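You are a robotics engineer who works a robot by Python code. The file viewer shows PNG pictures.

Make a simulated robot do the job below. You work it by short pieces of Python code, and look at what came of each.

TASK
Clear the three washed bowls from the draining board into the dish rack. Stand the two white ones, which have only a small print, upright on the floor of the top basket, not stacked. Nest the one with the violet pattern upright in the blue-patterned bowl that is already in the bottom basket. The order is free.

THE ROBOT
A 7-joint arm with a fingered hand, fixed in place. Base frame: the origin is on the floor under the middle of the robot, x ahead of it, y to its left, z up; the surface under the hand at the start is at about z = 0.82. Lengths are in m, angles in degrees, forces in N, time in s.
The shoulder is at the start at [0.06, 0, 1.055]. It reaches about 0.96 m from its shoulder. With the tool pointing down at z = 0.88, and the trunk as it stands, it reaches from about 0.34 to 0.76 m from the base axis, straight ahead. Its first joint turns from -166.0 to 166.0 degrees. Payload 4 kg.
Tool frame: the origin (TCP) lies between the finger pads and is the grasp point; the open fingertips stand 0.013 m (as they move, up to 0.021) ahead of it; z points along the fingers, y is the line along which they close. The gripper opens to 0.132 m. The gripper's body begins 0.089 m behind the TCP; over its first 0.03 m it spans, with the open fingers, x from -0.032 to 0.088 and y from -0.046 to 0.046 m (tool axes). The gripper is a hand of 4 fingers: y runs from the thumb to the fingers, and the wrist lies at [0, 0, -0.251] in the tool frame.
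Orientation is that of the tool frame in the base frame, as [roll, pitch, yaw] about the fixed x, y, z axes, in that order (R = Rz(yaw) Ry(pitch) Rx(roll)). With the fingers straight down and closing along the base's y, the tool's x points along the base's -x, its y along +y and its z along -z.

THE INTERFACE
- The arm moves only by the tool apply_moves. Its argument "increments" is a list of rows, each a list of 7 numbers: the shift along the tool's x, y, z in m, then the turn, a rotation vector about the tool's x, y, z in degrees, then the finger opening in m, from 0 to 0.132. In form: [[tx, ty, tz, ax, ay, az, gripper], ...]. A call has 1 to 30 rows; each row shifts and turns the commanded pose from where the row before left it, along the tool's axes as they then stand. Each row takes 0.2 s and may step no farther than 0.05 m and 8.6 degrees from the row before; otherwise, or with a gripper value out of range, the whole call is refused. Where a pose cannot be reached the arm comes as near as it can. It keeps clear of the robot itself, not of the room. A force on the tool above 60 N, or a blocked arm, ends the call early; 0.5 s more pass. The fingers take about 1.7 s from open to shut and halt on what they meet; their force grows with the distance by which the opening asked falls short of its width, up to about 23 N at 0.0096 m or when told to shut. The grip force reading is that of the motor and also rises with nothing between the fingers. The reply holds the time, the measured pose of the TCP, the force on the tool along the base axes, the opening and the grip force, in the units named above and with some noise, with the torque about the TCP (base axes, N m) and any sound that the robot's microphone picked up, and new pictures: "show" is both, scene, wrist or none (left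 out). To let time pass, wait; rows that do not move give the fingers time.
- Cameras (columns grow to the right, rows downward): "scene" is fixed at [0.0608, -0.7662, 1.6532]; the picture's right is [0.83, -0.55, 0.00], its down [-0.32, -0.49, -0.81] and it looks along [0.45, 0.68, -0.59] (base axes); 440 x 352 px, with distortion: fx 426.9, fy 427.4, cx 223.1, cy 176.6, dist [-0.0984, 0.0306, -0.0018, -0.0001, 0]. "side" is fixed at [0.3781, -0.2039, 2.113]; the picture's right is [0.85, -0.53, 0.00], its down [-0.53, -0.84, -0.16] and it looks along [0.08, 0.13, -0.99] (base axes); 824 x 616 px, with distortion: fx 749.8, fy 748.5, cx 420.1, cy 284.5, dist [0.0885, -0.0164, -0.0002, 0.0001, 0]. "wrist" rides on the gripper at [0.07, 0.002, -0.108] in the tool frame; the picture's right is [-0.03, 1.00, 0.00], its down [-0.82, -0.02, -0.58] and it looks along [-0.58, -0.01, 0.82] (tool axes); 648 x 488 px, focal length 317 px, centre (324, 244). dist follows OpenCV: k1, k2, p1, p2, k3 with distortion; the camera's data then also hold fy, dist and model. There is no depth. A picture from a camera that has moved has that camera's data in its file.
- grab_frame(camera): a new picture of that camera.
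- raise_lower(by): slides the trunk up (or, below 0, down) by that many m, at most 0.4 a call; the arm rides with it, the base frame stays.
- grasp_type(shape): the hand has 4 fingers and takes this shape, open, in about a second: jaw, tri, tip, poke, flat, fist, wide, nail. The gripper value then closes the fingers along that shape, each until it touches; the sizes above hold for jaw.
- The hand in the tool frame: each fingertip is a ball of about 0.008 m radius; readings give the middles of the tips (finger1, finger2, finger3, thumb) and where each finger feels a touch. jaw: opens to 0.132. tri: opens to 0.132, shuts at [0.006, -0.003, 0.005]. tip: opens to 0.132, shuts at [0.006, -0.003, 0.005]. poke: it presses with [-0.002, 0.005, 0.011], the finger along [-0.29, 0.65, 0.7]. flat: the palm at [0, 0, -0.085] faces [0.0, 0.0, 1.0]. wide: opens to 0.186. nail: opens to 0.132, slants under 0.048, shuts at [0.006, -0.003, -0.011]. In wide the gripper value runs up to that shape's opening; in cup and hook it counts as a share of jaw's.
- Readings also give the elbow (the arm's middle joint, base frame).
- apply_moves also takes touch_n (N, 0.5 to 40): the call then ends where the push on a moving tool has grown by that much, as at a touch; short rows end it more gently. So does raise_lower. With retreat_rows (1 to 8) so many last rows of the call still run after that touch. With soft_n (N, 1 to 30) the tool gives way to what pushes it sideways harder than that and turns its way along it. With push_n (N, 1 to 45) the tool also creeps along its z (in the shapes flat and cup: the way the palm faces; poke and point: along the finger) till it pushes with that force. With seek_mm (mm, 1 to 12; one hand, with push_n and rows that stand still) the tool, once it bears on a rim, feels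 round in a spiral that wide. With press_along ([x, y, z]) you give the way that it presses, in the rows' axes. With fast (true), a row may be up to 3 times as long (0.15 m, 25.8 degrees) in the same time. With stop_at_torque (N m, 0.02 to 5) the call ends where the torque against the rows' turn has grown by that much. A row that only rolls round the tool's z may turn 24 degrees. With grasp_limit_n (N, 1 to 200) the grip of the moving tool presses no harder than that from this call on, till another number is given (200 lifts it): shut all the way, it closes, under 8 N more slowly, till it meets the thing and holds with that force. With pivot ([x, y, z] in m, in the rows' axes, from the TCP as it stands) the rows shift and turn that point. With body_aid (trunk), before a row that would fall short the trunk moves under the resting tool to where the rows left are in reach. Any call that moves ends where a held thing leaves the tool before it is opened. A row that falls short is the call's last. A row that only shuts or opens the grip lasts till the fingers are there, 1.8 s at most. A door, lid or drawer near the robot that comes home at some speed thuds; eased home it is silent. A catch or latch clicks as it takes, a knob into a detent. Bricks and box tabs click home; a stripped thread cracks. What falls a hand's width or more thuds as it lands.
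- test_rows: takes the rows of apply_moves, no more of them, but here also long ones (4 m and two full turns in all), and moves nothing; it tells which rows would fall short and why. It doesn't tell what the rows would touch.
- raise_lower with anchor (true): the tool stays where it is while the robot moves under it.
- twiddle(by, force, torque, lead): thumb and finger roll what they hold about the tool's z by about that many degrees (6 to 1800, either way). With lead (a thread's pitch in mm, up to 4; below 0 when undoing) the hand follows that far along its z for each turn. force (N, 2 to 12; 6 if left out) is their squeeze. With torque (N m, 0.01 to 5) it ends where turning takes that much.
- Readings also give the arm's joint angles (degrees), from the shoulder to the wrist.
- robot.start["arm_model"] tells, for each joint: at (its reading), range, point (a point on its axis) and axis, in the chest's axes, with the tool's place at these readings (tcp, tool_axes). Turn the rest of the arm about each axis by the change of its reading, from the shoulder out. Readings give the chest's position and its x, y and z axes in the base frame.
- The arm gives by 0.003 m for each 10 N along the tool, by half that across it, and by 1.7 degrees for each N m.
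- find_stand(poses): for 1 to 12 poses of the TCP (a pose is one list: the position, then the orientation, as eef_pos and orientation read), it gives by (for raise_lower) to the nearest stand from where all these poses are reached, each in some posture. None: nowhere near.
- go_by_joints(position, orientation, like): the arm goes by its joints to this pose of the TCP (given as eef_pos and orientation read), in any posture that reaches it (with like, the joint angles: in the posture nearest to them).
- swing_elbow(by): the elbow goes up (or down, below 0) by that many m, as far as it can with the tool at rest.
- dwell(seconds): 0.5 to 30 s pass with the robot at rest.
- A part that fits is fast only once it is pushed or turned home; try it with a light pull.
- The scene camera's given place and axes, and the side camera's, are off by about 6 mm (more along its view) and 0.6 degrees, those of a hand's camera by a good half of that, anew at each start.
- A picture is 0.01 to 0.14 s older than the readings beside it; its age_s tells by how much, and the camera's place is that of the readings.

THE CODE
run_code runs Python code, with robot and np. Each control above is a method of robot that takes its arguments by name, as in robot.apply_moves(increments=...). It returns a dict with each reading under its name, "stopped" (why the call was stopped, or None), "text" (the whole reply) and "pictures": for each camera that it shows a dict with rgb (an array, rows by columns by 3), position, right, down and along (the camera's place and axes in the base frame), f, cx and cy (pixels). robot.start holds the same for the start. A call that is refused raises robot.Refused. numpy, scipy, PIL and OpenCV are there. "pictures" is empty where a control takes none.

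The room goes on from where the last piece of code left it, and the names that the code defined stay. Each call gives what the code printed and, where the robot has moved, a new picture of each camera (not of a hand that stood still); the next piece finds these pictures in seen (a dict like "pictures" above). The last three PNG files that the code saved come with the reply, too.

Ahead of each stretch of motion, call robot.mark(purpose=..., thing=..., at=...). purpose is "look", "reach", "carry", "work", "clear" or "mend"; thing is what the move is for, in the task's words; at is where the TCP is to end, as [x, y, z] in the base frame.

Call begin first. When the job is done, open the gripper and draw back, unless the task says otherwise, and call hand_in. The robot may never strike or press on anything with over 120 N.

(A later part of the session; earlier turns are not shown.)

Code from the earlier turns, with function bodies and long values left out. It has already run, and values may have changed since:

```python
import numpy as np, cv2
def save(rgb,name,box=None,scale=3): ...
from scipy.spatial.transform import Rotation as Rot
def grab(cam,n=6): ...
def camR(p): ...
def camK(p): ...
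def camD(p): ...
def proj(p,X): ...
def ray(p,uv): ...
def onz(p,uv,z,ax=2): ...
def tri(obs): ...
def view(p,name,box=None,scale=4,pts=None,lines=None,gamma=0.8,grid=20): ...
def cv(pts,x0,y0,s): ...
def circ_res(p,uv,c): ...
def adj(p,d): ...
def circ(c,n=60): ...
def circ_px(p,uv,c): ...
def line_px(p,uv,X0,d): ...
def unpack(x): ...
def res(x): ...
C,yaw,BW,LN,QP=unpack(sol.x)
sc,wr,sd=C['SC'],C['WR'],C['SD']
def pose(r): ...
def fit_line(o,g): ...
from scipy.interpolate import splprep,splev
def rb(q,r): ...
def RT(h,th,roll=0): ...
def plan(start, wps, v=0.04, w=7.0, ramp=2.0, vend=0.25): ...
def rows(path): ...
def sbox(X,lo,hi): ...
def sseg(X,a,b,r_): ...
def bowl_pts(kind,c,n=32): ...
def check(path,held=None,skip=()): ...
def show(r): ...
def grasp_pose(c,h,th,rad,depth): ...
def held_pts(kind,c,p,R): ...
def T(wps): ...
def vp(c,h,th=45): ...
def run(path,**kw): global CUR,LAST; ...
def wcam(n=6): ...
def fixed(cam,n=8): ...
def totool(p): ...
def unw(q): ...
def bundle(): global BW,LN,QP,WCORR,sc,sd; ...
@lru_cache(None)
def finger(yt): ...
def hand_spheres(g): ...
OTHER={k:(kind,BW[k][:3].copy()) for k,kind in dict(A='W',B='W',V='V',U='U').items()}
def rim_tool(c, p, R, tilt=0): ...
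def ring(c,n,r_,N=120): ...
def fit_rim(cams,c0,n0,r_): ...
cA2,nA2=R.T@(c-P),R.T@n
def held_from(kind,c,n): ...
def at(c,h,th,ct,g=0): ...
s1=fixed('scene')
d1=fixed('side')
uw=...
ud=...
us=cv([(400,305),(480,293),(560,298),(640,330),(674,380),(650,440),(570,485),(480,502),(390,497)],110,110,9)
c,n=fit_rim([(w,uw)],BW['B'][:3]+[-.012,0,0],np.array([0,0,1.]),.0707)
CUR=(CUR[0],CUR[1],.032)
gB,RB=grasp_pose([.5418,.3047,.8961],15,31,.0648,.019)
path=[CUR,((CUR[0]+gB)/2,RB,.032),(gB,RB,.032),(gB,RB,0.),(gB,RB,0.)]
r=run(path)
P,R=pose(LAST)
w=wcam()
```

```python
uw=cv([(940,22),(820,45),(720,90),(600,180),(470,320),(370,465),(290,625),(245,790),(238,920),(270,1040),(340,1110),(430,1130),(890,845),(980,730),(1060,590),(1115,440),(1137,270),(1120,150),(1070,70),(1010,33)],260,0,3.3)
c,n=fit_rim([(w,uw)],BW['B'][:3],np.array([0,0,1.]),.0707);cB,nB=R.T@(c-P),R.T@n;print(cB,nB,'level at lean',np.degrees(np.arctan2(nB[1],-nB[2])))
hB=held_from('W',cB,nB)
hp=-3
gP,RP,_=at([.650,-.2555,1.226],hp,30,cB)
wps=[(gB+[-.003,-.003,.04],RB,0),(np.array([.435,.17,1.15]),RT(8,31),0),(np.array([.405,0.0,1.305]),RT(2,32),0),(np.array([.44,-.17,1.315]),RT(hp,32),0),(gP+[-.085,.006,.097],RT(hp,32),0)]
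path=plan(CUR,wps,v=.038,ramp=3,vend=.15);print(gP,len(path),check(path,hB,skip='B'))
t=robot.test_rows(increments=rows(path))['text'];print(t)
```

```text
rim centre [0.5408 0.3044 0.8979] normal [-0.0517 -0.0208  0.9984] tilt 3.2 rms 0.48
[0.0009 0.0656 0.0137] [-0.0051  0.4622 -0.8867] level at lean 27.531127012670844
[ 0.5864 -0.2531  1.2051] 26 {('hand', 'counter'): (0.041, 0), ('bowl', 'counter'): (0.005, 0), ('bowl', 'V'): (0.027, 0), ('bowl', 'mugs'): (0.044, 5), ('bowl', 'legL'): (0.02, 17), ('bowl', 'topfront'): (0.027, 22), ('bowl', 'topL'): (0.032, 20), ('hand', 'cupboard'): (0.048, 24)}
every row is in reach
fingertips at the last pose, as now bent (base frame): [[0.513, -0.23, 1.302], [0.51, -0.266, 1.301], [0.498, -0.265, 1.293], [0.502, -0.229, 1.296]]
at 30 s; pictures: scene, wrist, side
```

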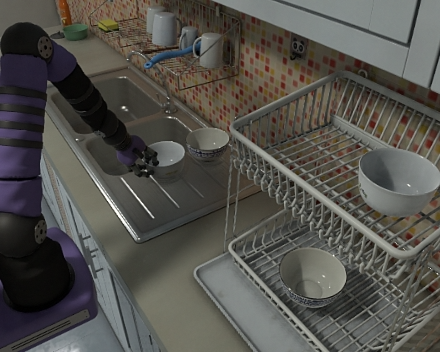

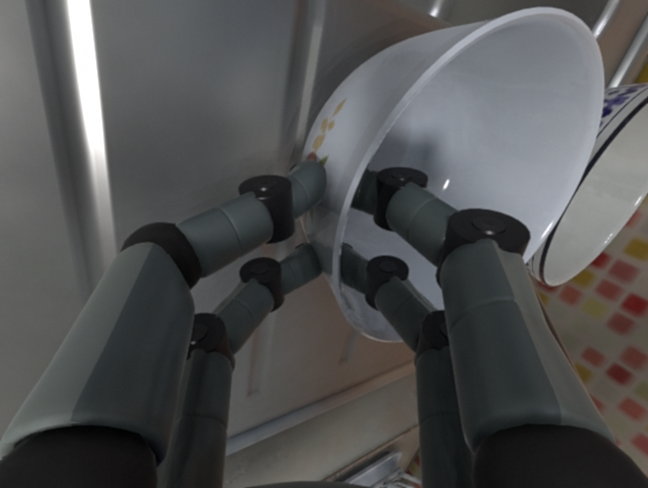

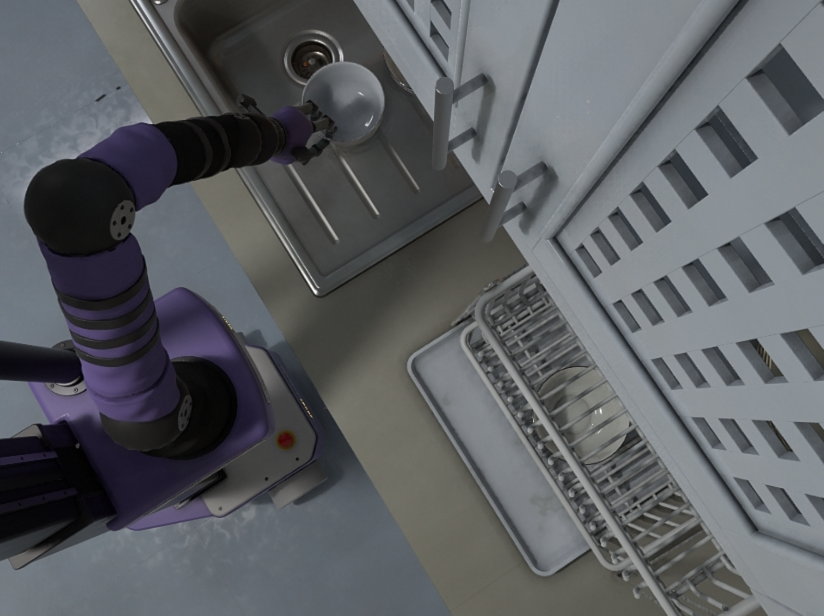

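```python
robot.mark(purpose='carry',thing='second white bowl',at=list(map(float,gP)))
r=run(path)
P,R=pose(LAST)
w=wcam();view(w,'a.png',None,2,grid=20,pts=[ring(P+R@cB,R@nB,.0707),circ(BW['U'],120),circ(np.r_[OTHER['A'][1],.0707],120)],lines=[np.c_[np.linspace(.52,.77,20),np.full(20,-.2555),np.full(20,1.15)]])
s1=fixed('scene');view(s1,'b.png',(220,0,440,280),4.5,grid=20,pts=[ring(P+R@cB,R@nB,.0707,60)])
```

```text
{'stopped': None, 'clock': 35.8, 'eef_pos': [0.5017, -0.2475, 1.3016], 'orientation': [148.5, -0.1, 86.9], 'force': [0.3, 0.4, -2.4], 'ft_torque': [0.01, 0.17, -0.01], 'opening': 0.0001, 'grasp_force': 23.2, 'joint angles': [-7.7, 8.9, -54.3, 73.8, 28.4, 77.2, -42.1], 'elbow': [0.1437, -0.0199, 1.4157], 'chest position': [0.0006, 0.0001, 1.0556]}
pos err [ 0.0003 -0.0004 -0.0005] rot err [ 0.1265  0.494  -0.0996]
at 36 s; pictures: scene, wrist, side, a.png, b.png
```

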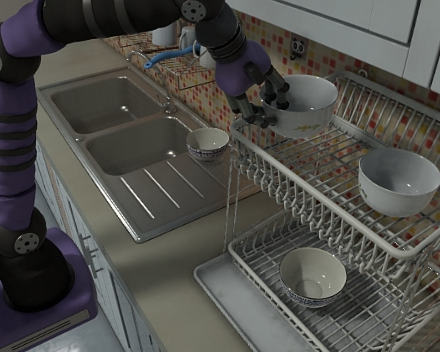

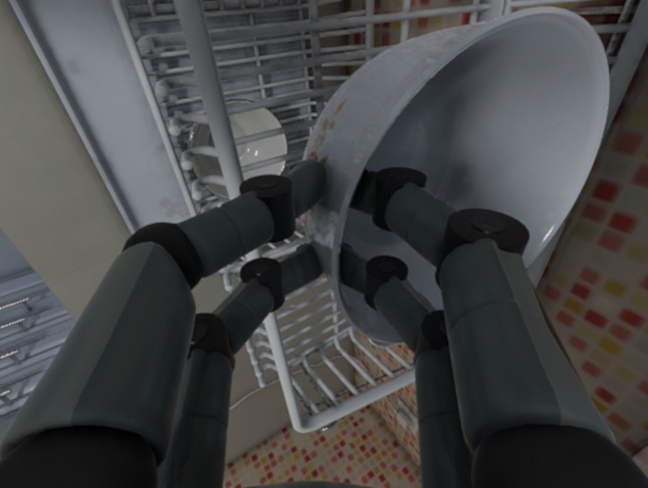

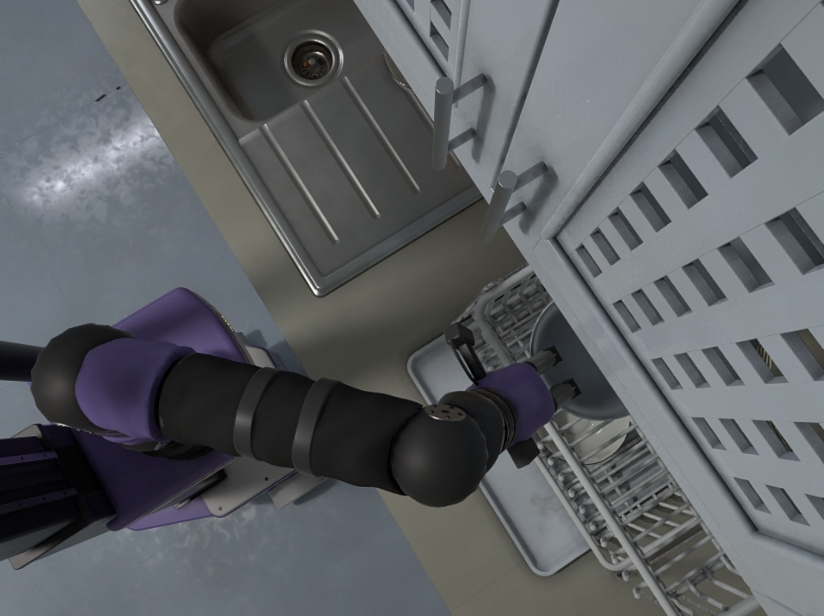

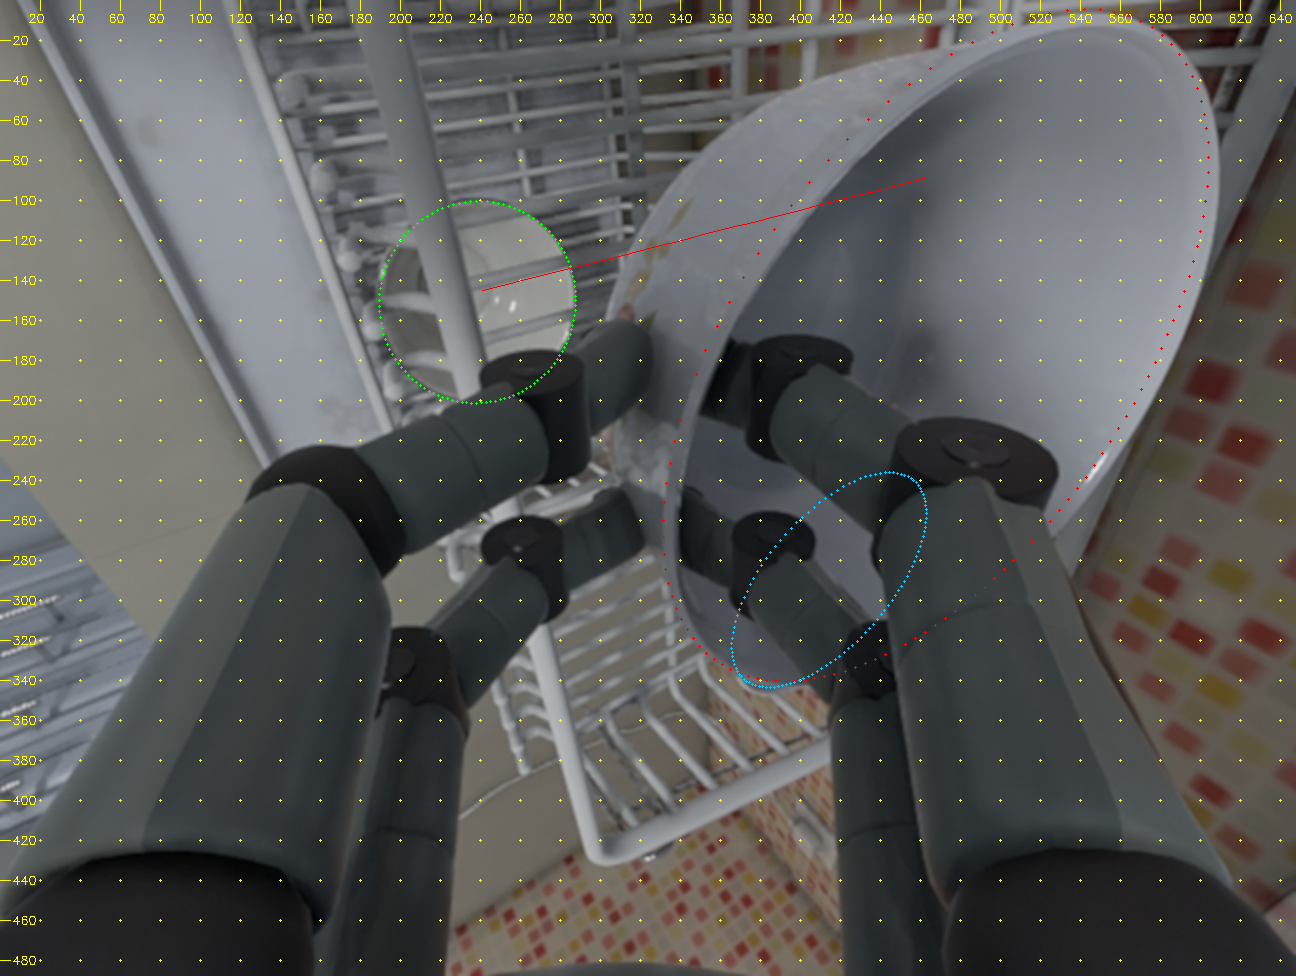

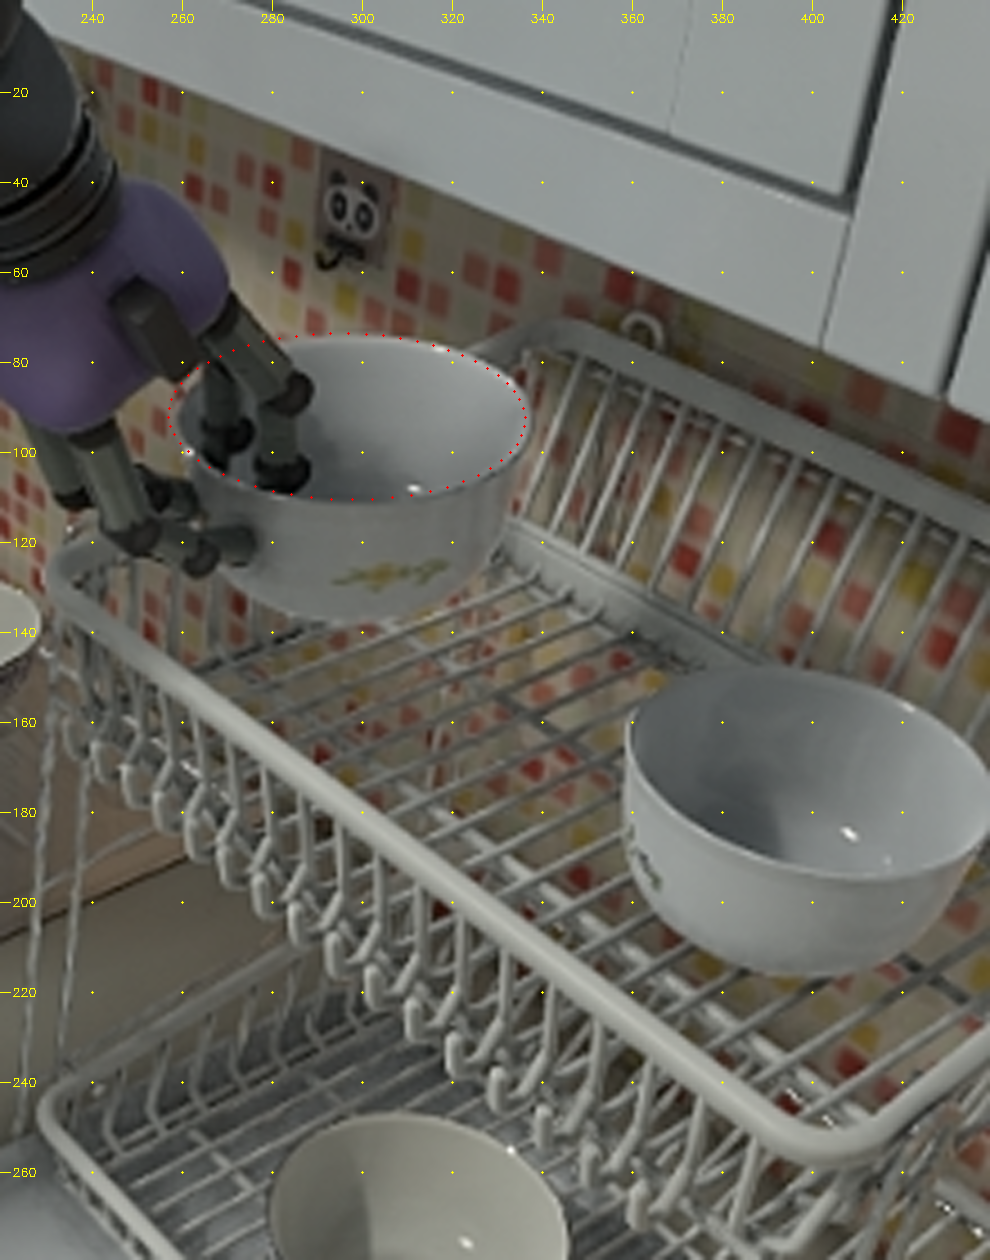

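```python
gP,RP,_=at([.650,-.2545,1.226],hp,29.5,cB)
path=plan(CUR,[(gP+[-.03,0,.054],RT(hp,31.5),0),(gP+[-.004,0,.026],RT(hp,30),0),(gP+[0,0,.009],RP,0)],v=.025);print(gP,len(path),check(path,hB,skip='B'))
robot.mark(purpose='carry',thing='second white bowl',at=list(map(float,gP)))
r=run(path)
path=[CUR]+[(CUR[0]+[0,0,-.003*i],RP,0) for i in range(1,6)]
r=run(path,touch_n=2.0)
P,R=pose(LAST)
w=wcam();view(w,'a.png',None,2,grid=20,pts=[ring(P+R@cB,R@nB,.0707)])
s1=fixed('scene');view(s1,'b.png',(220,0,440,280),4.5,grid=20,pts=[ring(P+R@cB,R@nB,.0707,60)])
```

```text
[ 0.5862 -0.2521  1.2056] 8 {('hand', 'cupboard'): (0.015, 5), ('bowl', 'topfront'): (0.036, 0), ('hand', 'topfront'): (0.018, 5), ('bowl', 'topL'): (0.04, 6), ('bowl', 'topfloor'): (0.006, 6), ('bowl', 'A'): (0.039, 6), ('hand', 'hooks'): (0.042, 6), ('hand', 'topfloor'): (0.044, 6)}
{'stopped': None, 'clock': 37.6, 'eef_pos': [0.5847, -0.2529, 1.2128], 'orientation': [150.7, 0.0, 86.9], 'force': [0.4, -0.6, -2.4], 'ft_torque': [0.02, 0.17, -0.01], 'opening': 0.0001, 'grasp_force': 22.9, 'joint angles': [-4.0, 22.8, -52.7, 73.9, 38.7, 70.6, -46.0], 'elbow': [0.2268, -0.0169, 1.3863], 'chest position': [0.0007, 0.0001, 1.0554]}
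pos err [-0.0015 -0.0008 -0.0018] rot err [ 0.0106  0.1997 -0.1   ]
{'stopped': "stopped in row 4: the force on the tool changed by as much as was asked; the commanded pose now lies on the row's line, as far along as the tool got", 'clock': 38.9, 'eef_pos': [0.5872, -0.2523, 1.2084], 'orientation': [150.7, 0.0, 86.9], 'force': [-0.1, 0.1, -1.5], 'ft_torque': [0.01, 0.19, -0.01], 'opening': 0.0001, 'grasp_force': 23.0, 'joint angles': [-4.2, 22.6, -52.5, 75.1, 38.6, 69.6, -46.3], 'elbow': [0.2264, -0.0176, 1.3883], 'chest position': [0.0007, 0.0002, 1.0553]}
clock: 38.9
eef_pos: [0.5872, -0.2523, 1.2084]
orientation: [150.7, 0.0, 86.9]
force: [-0.1, 0.1, -1.5]
ft_torque: [0.01, 0.19, -0.01]
opening: 0.0001
grasp_force: 23.0
shape: jaw
fingertips: [[0.0178, 0.0095, 0.0055], [-0.0175, 0.007, 0.0042], [-0.0178, -0.0059, 0.004], [0.0197, -0.004, 0.0034]]
touch: [[0.0194, 0.0049, 0.0044], [-0.0208, 0.0031, 0.003], [-0.0147, -0.0031, 0.009], [0.0178, 0.0007, 0.0052]]
joint angles: [-4.2, 22.6, -52.5, 75.1, 38.6, 69.6, -46.3]
elbow: [0.2264, -0.0176, 1.3883]
joints allow a turn about the tool's z of: [230.0, -130.0]
trunk travel left (down, up): [-0.5, 0.09]
chest position: [0.0007, 0.0002, 1.0553]
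chest axes: [[1.0, -0.0001, -0.0003], [0.0001, 1.0, 0.0], [0.0003, 0.0, 1.0]]
stopped in row 4: the force on the tool changed by as much as was asked; the commanded pose now lies on the row's line, as far along as the tool got
pos err [ 0.001  -0.0002  0.0088] rot err [ 0.0106  0.1997 -0.1   ]
at 39 s; pictures: scene, wrist, side, a.png, b.png
```

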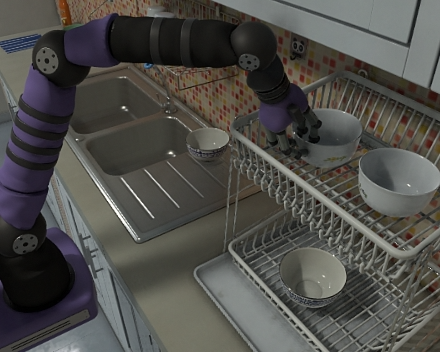

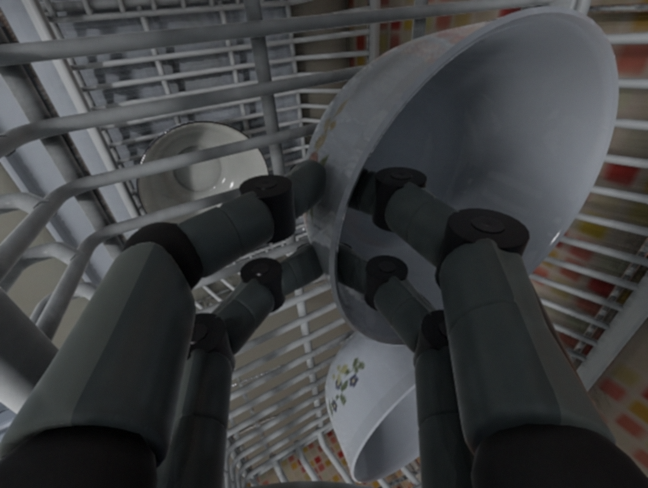

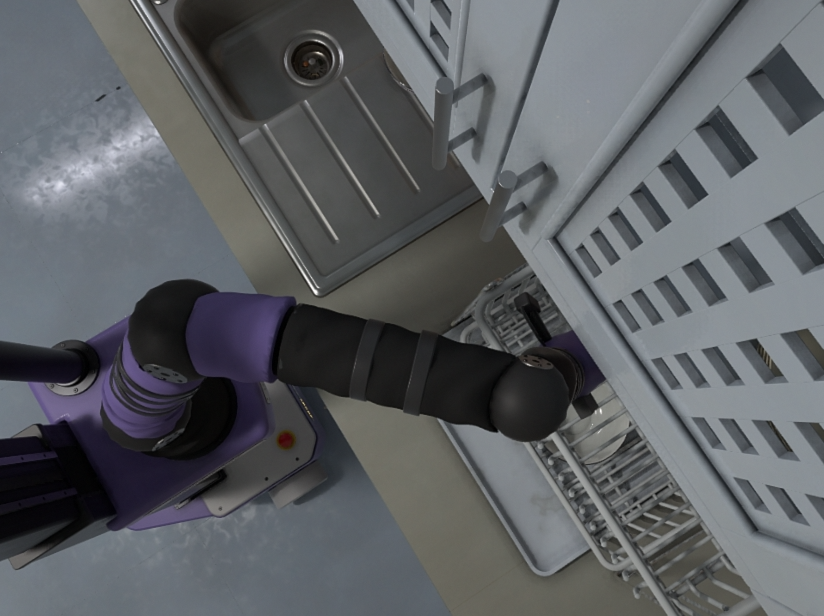

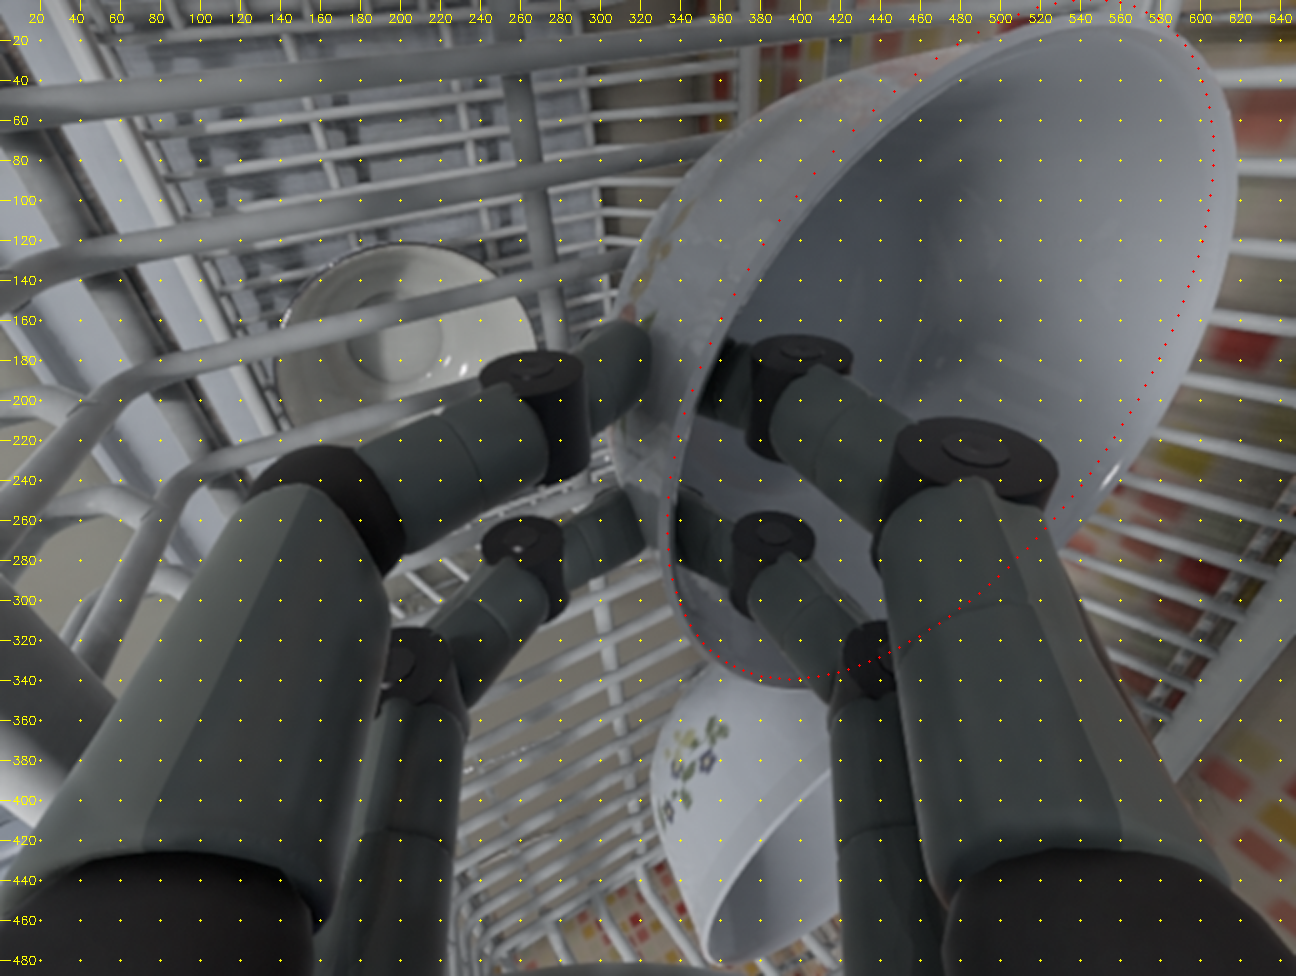

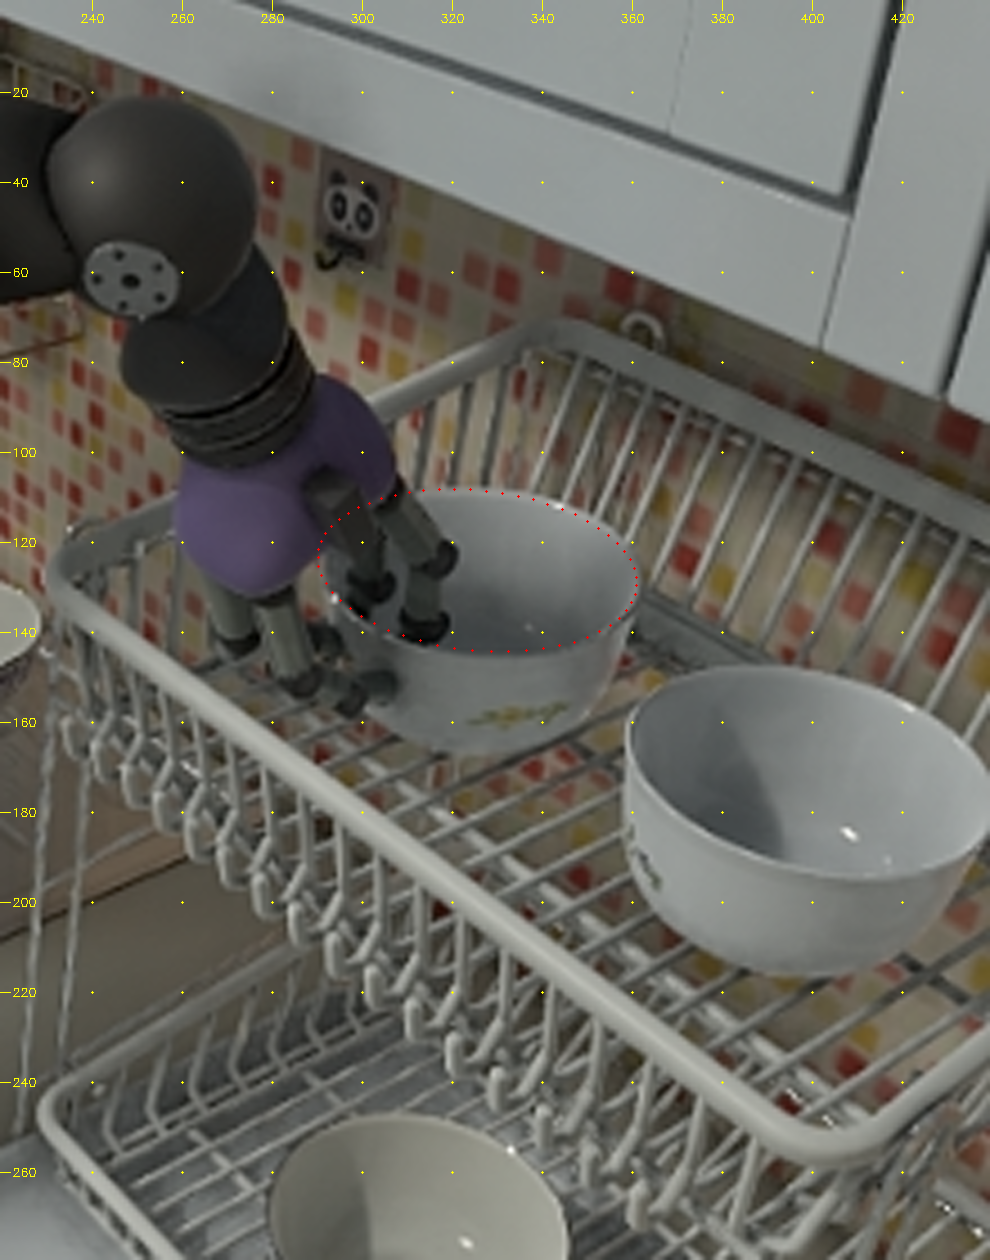

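```python
cBf=P+R@cB; OTHER['B']=('W',np.array([cBf[0]+.004,cBf[1],1.2245]));print(OTHER['B'])
p=CUR[0]
path=plan((p,CUR[1],.034),[(p+[-.003,0,.022],RT(hp,31),.034),(p+[-.035,.005,.055],RT(hp,32),.034),(p+[-.10,.03,.085],RT(0,33),.034)],v=.03)
print(len(path),check(path))
robot.mark(purpose='clear',thing='second white bowl',at=list(map(float,path[-1][0])))
r=run([CUR]+path)
w=wcam();view(w,'a.png',None,2,grid=20,pts=[circ(np.r_[OTHER['B'][1],.0707],120),circ(BW['U'],120)])
s1=fixed('scene');view(s1,'b.png',(260,80,440,240),7,grid=10,pts=[circ(np.r_[OTHER[k][1],.0707]) for k in 'AB'])
view(s1,'c.png',(170,115,245,175),15,grid=10,pts=[circ(BW['V'])],gamma=.6)
```

```text
('W', array([ 0.6551, -0.2548,  1.2245]))
8 {('hand', 'cupboard'): (0.017, 1), ('hand', 'topfront'): (0.01, 1), ('hand', 'hooks'): (0.031, 0), ('hand', 'topfloor'): (0.036, 0), ('hand', 'B'): (0.014, 0)}
{'stopped': None, 'clock': 42.0, 'eef_pos': [0.4862, -0.2222, 1.2924], 'orientation': [146.9, 0.0, 90.0], 'force': [0.0, 0.1, -0.2], 'ft_torque': [0.0, -0.01, 0.01], 'opening': 0.0337, 'grasp_force': 0.0, 'joint angles': [-14.1, 1.2, -52.9, 82.0, 22.1, 71.6, -40.8], 'elbow': [0.0944, -0.0225, 1.424], 'chest position': [0.0008, 0.0002, 1.0554]}
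pos err [-0.001   0.0001 -0.001 ] rot err [-0.  -0.1  0. ]
at 42 s; pictures: scene, wrist, side, a.png, b.png, c.png
```

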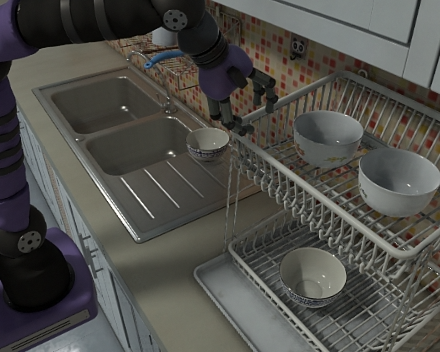

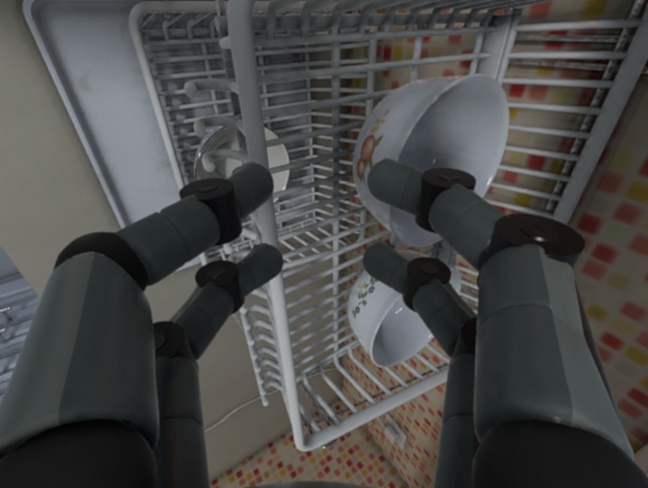

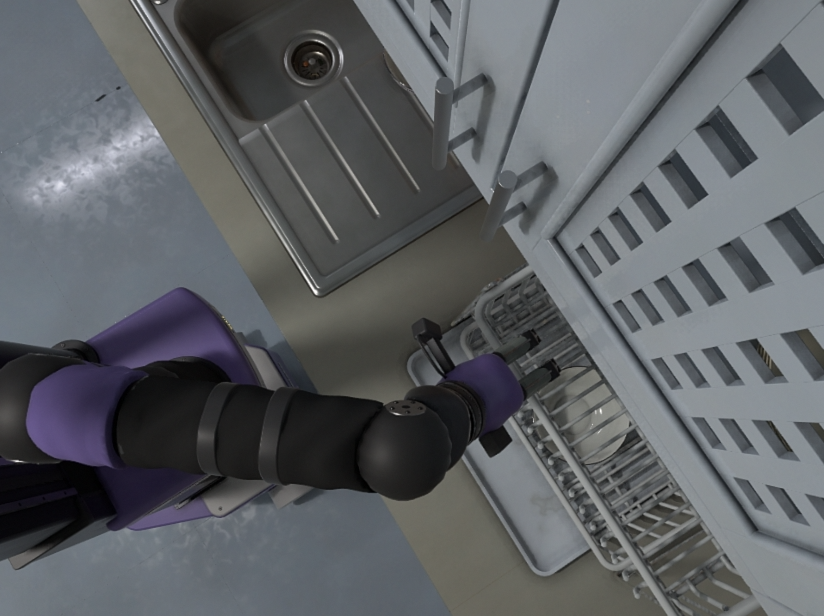

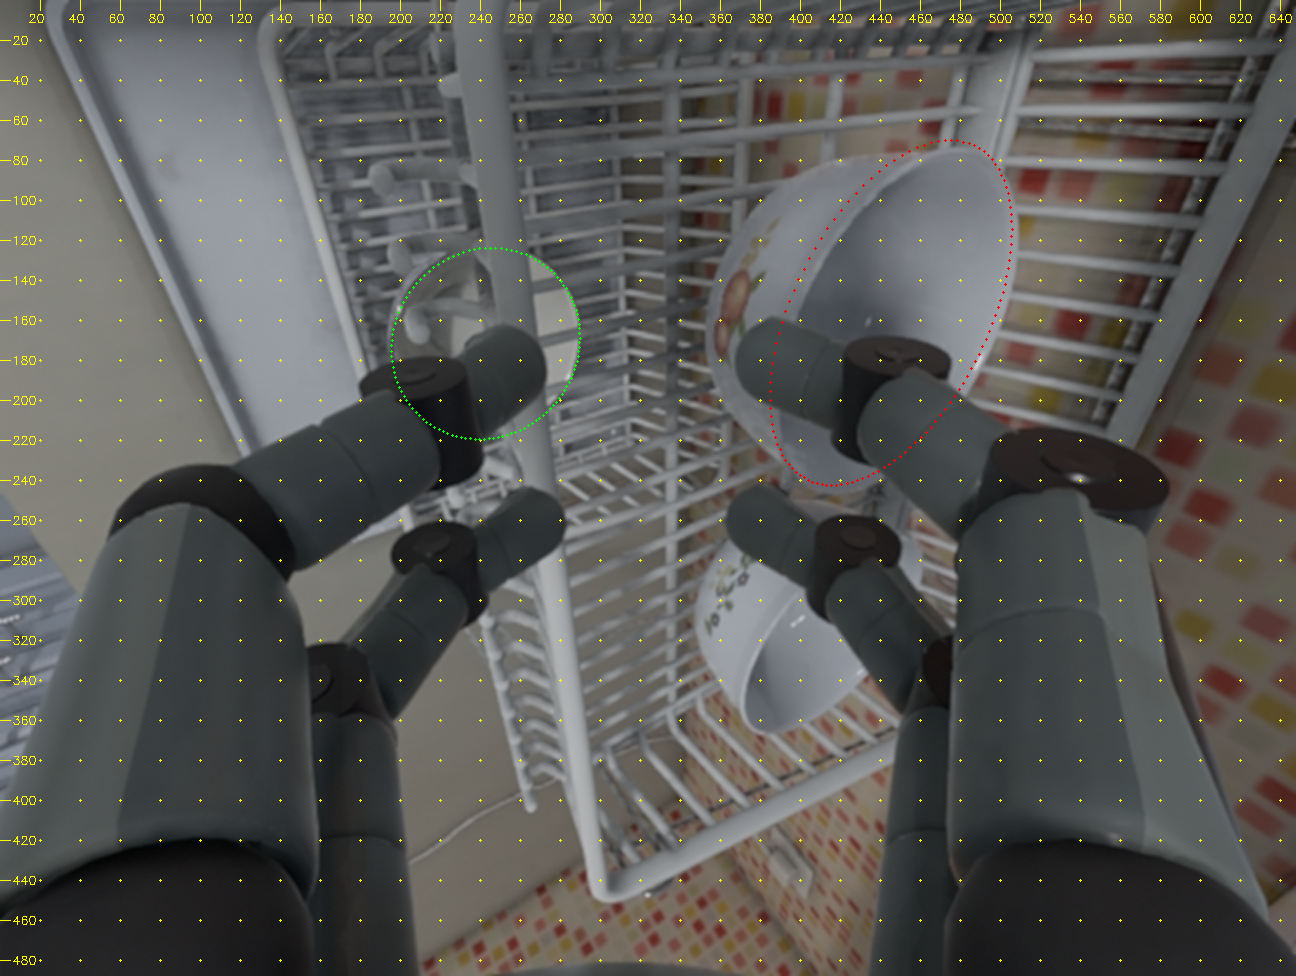

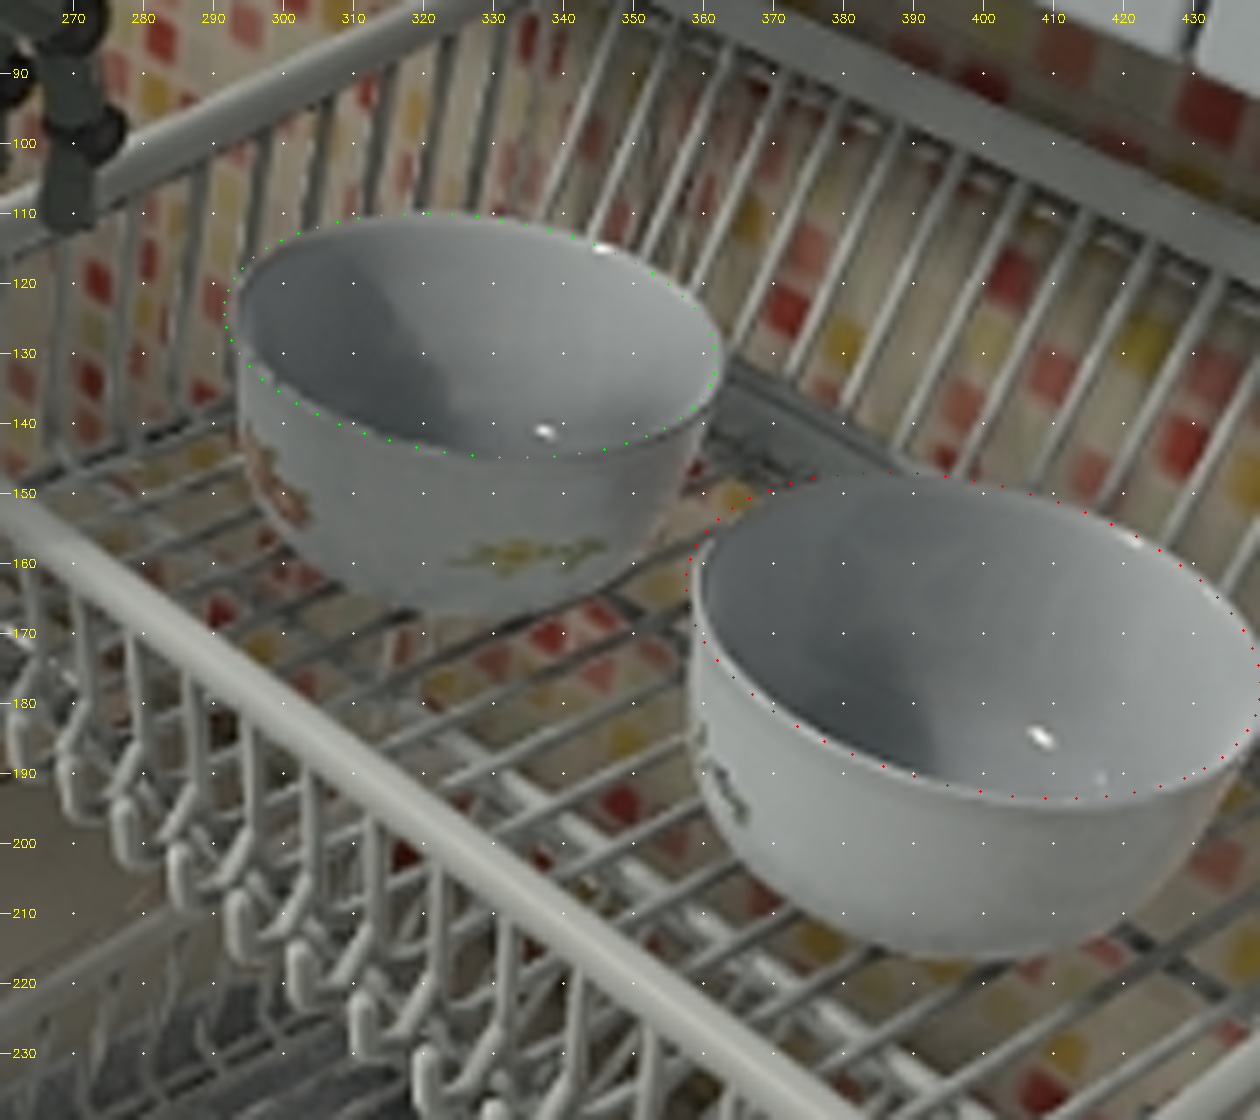

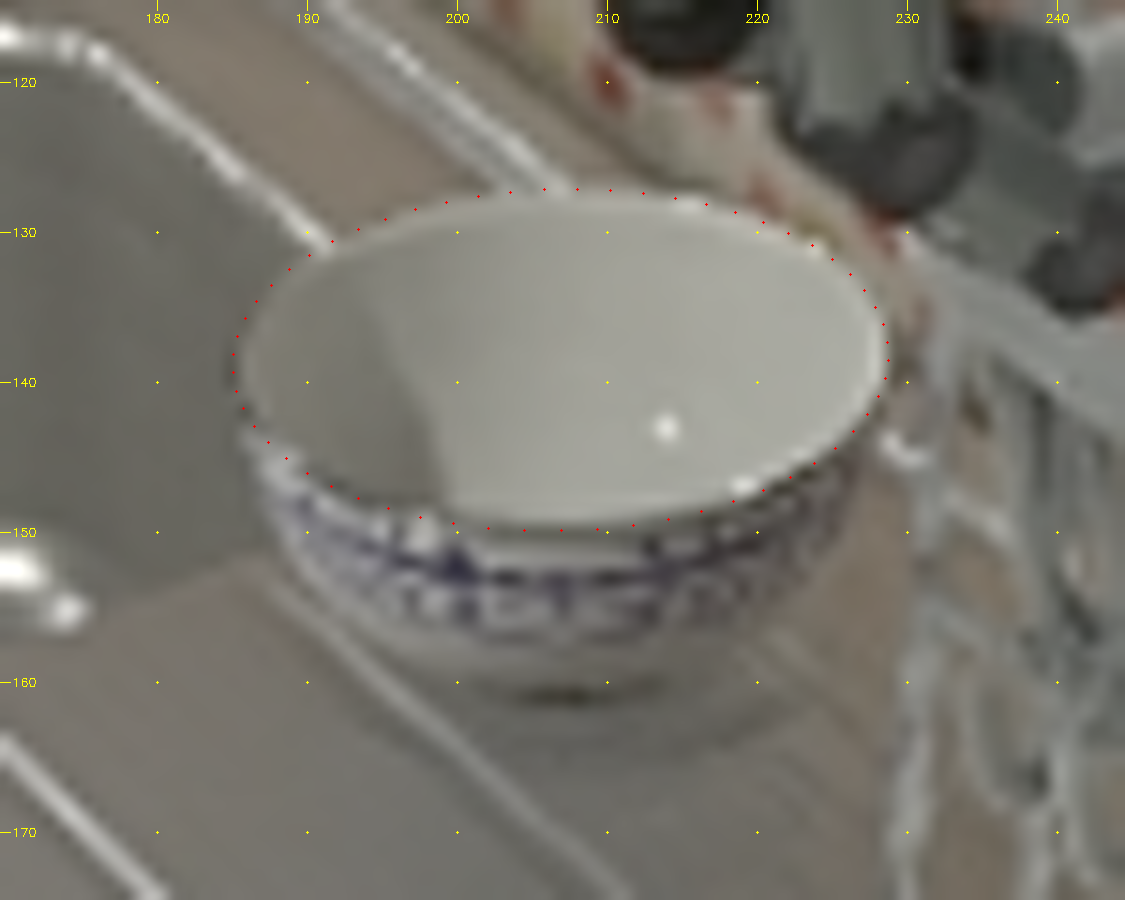

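```python
OTHER['B']=('W',np.array([.657,-.256,1.2245]))
def prof(cam,pts,c,ds=np.arange(.005,.076,.005)):
    tck,u=splprep(pts.T,s=0,k=3);S=np.array(splev(np.linspace(0,1,300),tck)).T
    return [round(float(np.linalg.norm(onz(cam,S,c[2]-d)[:,:2]-c[:2],axis=1).min())*1000,1) for d in ds]
print(prof(sc,cv([(245,440),(270,520),(310,595),(380,655),(460,685),(560,700)],170,115,15),BW['V']))
am=robot.start['arm_model']
def fk(q):
    T=np.eye(4);pts=[]
    for i in range(7):
        a=np.array(am['axis'][i]);p=np.array(am['point'][i]);pts.append((T@np.r_[p,1])[:3]);M=np.eye(4);M[:3,:3]=Rot.from_rotvec(a/np.linalg.norm(a)*np.radians(q[i]-am['at'][i])).as_matrix();M[:3,3]=p-M[:3,:3]@p;T=T@M
    return np.array(pts)
pp=fk([0,0,0,147,0,0,0]);print('min wrist-shoulder',np.linalg.norm(pp[5]-pp[1]))
TH=42
def vp(c,h,th=TH,g=0): p,R=grasp_pose(c,h,th,.069,.008);return p,R,g
gV,RV,_=vp(BW['V'],48);hV=held_pts('V',BW['V'],gV,RV)
app=[(np.array([.45,-.08,1.28]),RT(12,35),.04),(np.array([.50,.08,1.15]),RT(35,40),.04),(gV+[-.03,-.035,.09],RV,.04),(gV+[-.008,-.009,.04],RV,.04)]
pth=plan(CUR,app,v=.042,ramp=3,vend=.15);print(len(pth),check(pth))
for zc,h1,h2 in((1.10,42,30),(1.08,45,35),(1.06,48,40)):
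    wps=[vp([.70,.295,.94],48),vp([.55,.13,zc-.04],48),vp([.42,-.02,zc],h1),vp([.395,-.14,zc],h2),vp([.45,-.29,1.04],12),vp([.54,-.34,1.015],2),vp([.5824,-.3464,.975],0),vp([.5824,-.3464,.947],0)]
    pth=plan((gV,RV,0),wps);print(len(pth),check(pth,hV,skip='V'))
    Wp=np.array([p-.251*R[:,2] for p,R,g in pth]);print('min dist',np.linalg.norm(Wp-[.06,0,1.055],axis=1).min().round(3),'axis',np.linalg.norm(Wp[:,:2]-[.06,0],axis=1).min().round(3))
    T(app+[(gV,RV,.04)]+pth[1::2]+[pth[-1]])
```

```text
[75.8, 73.9, 72.8, 71.9, 70.9, 69.8, 68.6, 67.0, 65.1, 62.3, 57.7, 50.9, 43.8, 36.8, 29.7]
min wrist-shoulder 0.2733221078751269
21 {('hand', 'topfront'): (0.042, 0), ('hand', 'legL'): (0.047, 5), ('hand', 'V'): (0.02, 19)}
27 {('hand', 'counter'): (0.049, 0), ('bowl', 'counter'): (0.005, 0), ('bowl', 'legL'): (0.024, 15), ('bowl', 'hooks'): (0.046, 15), ('bowl', 'topfloor'): (0.05, 16), ('bowl', 'U'): (0.011, 25), ('hand', 'hooks'): (0.039, 23), ('hand', 'topfront'): (0.049, 23), ('hand', 'U'): (-0.001, 25), ('bowl', 'botfront'): (0.036, 25), ('hand', 'botfront'): (0.033, 25)}
min dist 0.339 axis 0.255
every row is in reach

27 {('hand', 'counter'): (0.049, 0), ('bowl', 'counter'): (0.005, 0), ('bowl', 'legL'): (0.023, 15), ('bowl', 'U'): (0.011, 25), ('hand', 'hooks'): (0.039, 23), ('hand', 'topfront'): (0.049, 23), ('hand', 'U'): (-0.001, 25), ('bowl', 'botfront'): (0.036, 25), ('hand', 'botfront'): (0.033, 25)}
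min dist 0.334 axis 0.265
every row is in reach

27 {('hand', 'counter'): (0.049, 0), ('bowl', 'counter'): (0.005, 0), ('bowl', 'legL'): (0.023, 14), ('bowl', 'U'): (0.011, 25), ('hand', 'hooks'): (0.039, 23), ('hand', 'topfront'): (0.049, 23), ('hand', 'U'): (-0.001, 25), ('bowl', 'botfront'): (0.036, 25), ('hand', 'botfront'): (0.033, 25)}
min dist 0.328 axis 0.274
every row is in reach
at 42 s; pictures: scene, wrist, side
```

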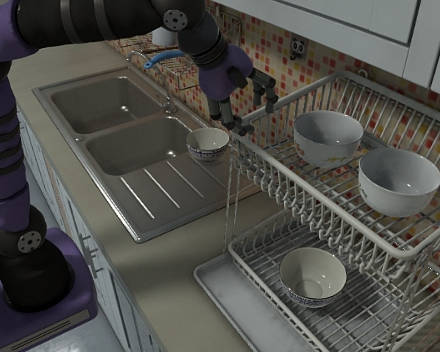

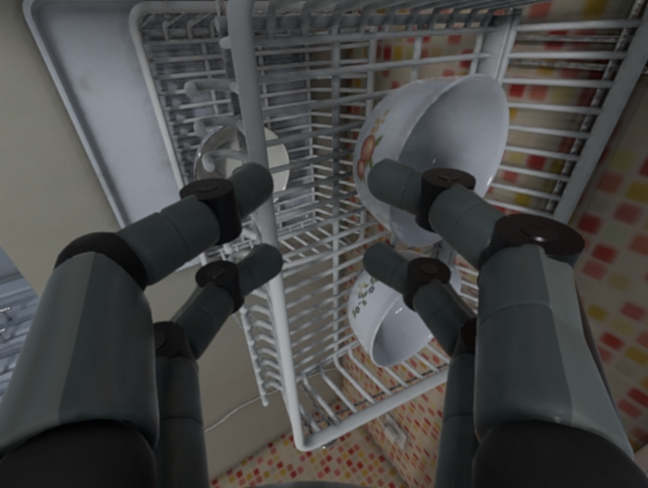

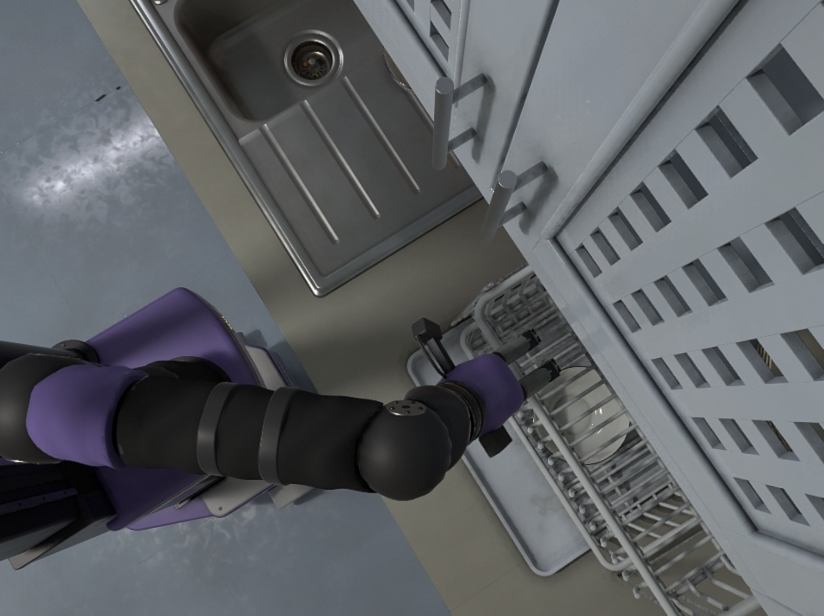

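```python
TH=38
gV,RV,_=vp(BW['V'],46,TH)
app=[(np.array([.45,-.08,1.28]),RT(12,34),.034),(np.array([.50,.08,1.15]),RT(33,37),.034),(gV+[-.03,-.035,.10],RV,.034),(gV+[-.004,-.004,.042],RV,.034)]
path=plan(CUR,app,v=.042,ramp=3,vend=.15);print(len(path),check(path))
robot.mark(purpose='reach',thing='violet-patterned bowl',at=list(map(float,gV)))
r=run(path)
w2=wcam();view(w2,'a.png',(220,0,560,330),3.7,grid=20,pts=[circ(BW['V'],120)])
```

```text
21 {('hand', 'topfront'): (0.042, 0), ('hand', 'legL'): (0.046, 5), ('hand', 'V'): (0.016, 19)}
{'stopped': None, 'clock': 46.3, 'eef_pos': [0.6586, 0.2515, 0.9298], 'orientation': [141.9, 0.0, 136.3], 'force': [-0.4, -0.1, 0.1], 'ft_torque': [-0.01, -0.02, -0.03], 'opening': 0.0337, 'grasp_force': 0.0, 'joint angles': [-29.9, 37.5, -19.6, 98.1, 73.3, 30.2, -89.7], 'elbow': [0.285, 0.1147, 1.3285], 'chest position': [0.0008, 0.0002, 1.0559]}
pos err [ 0.0004 -0.0002 -0.0005] rot err [ 0.0721 -0.0693  0.3   ]
at 46 s; pictures: scene, wrist, side, a.png
```

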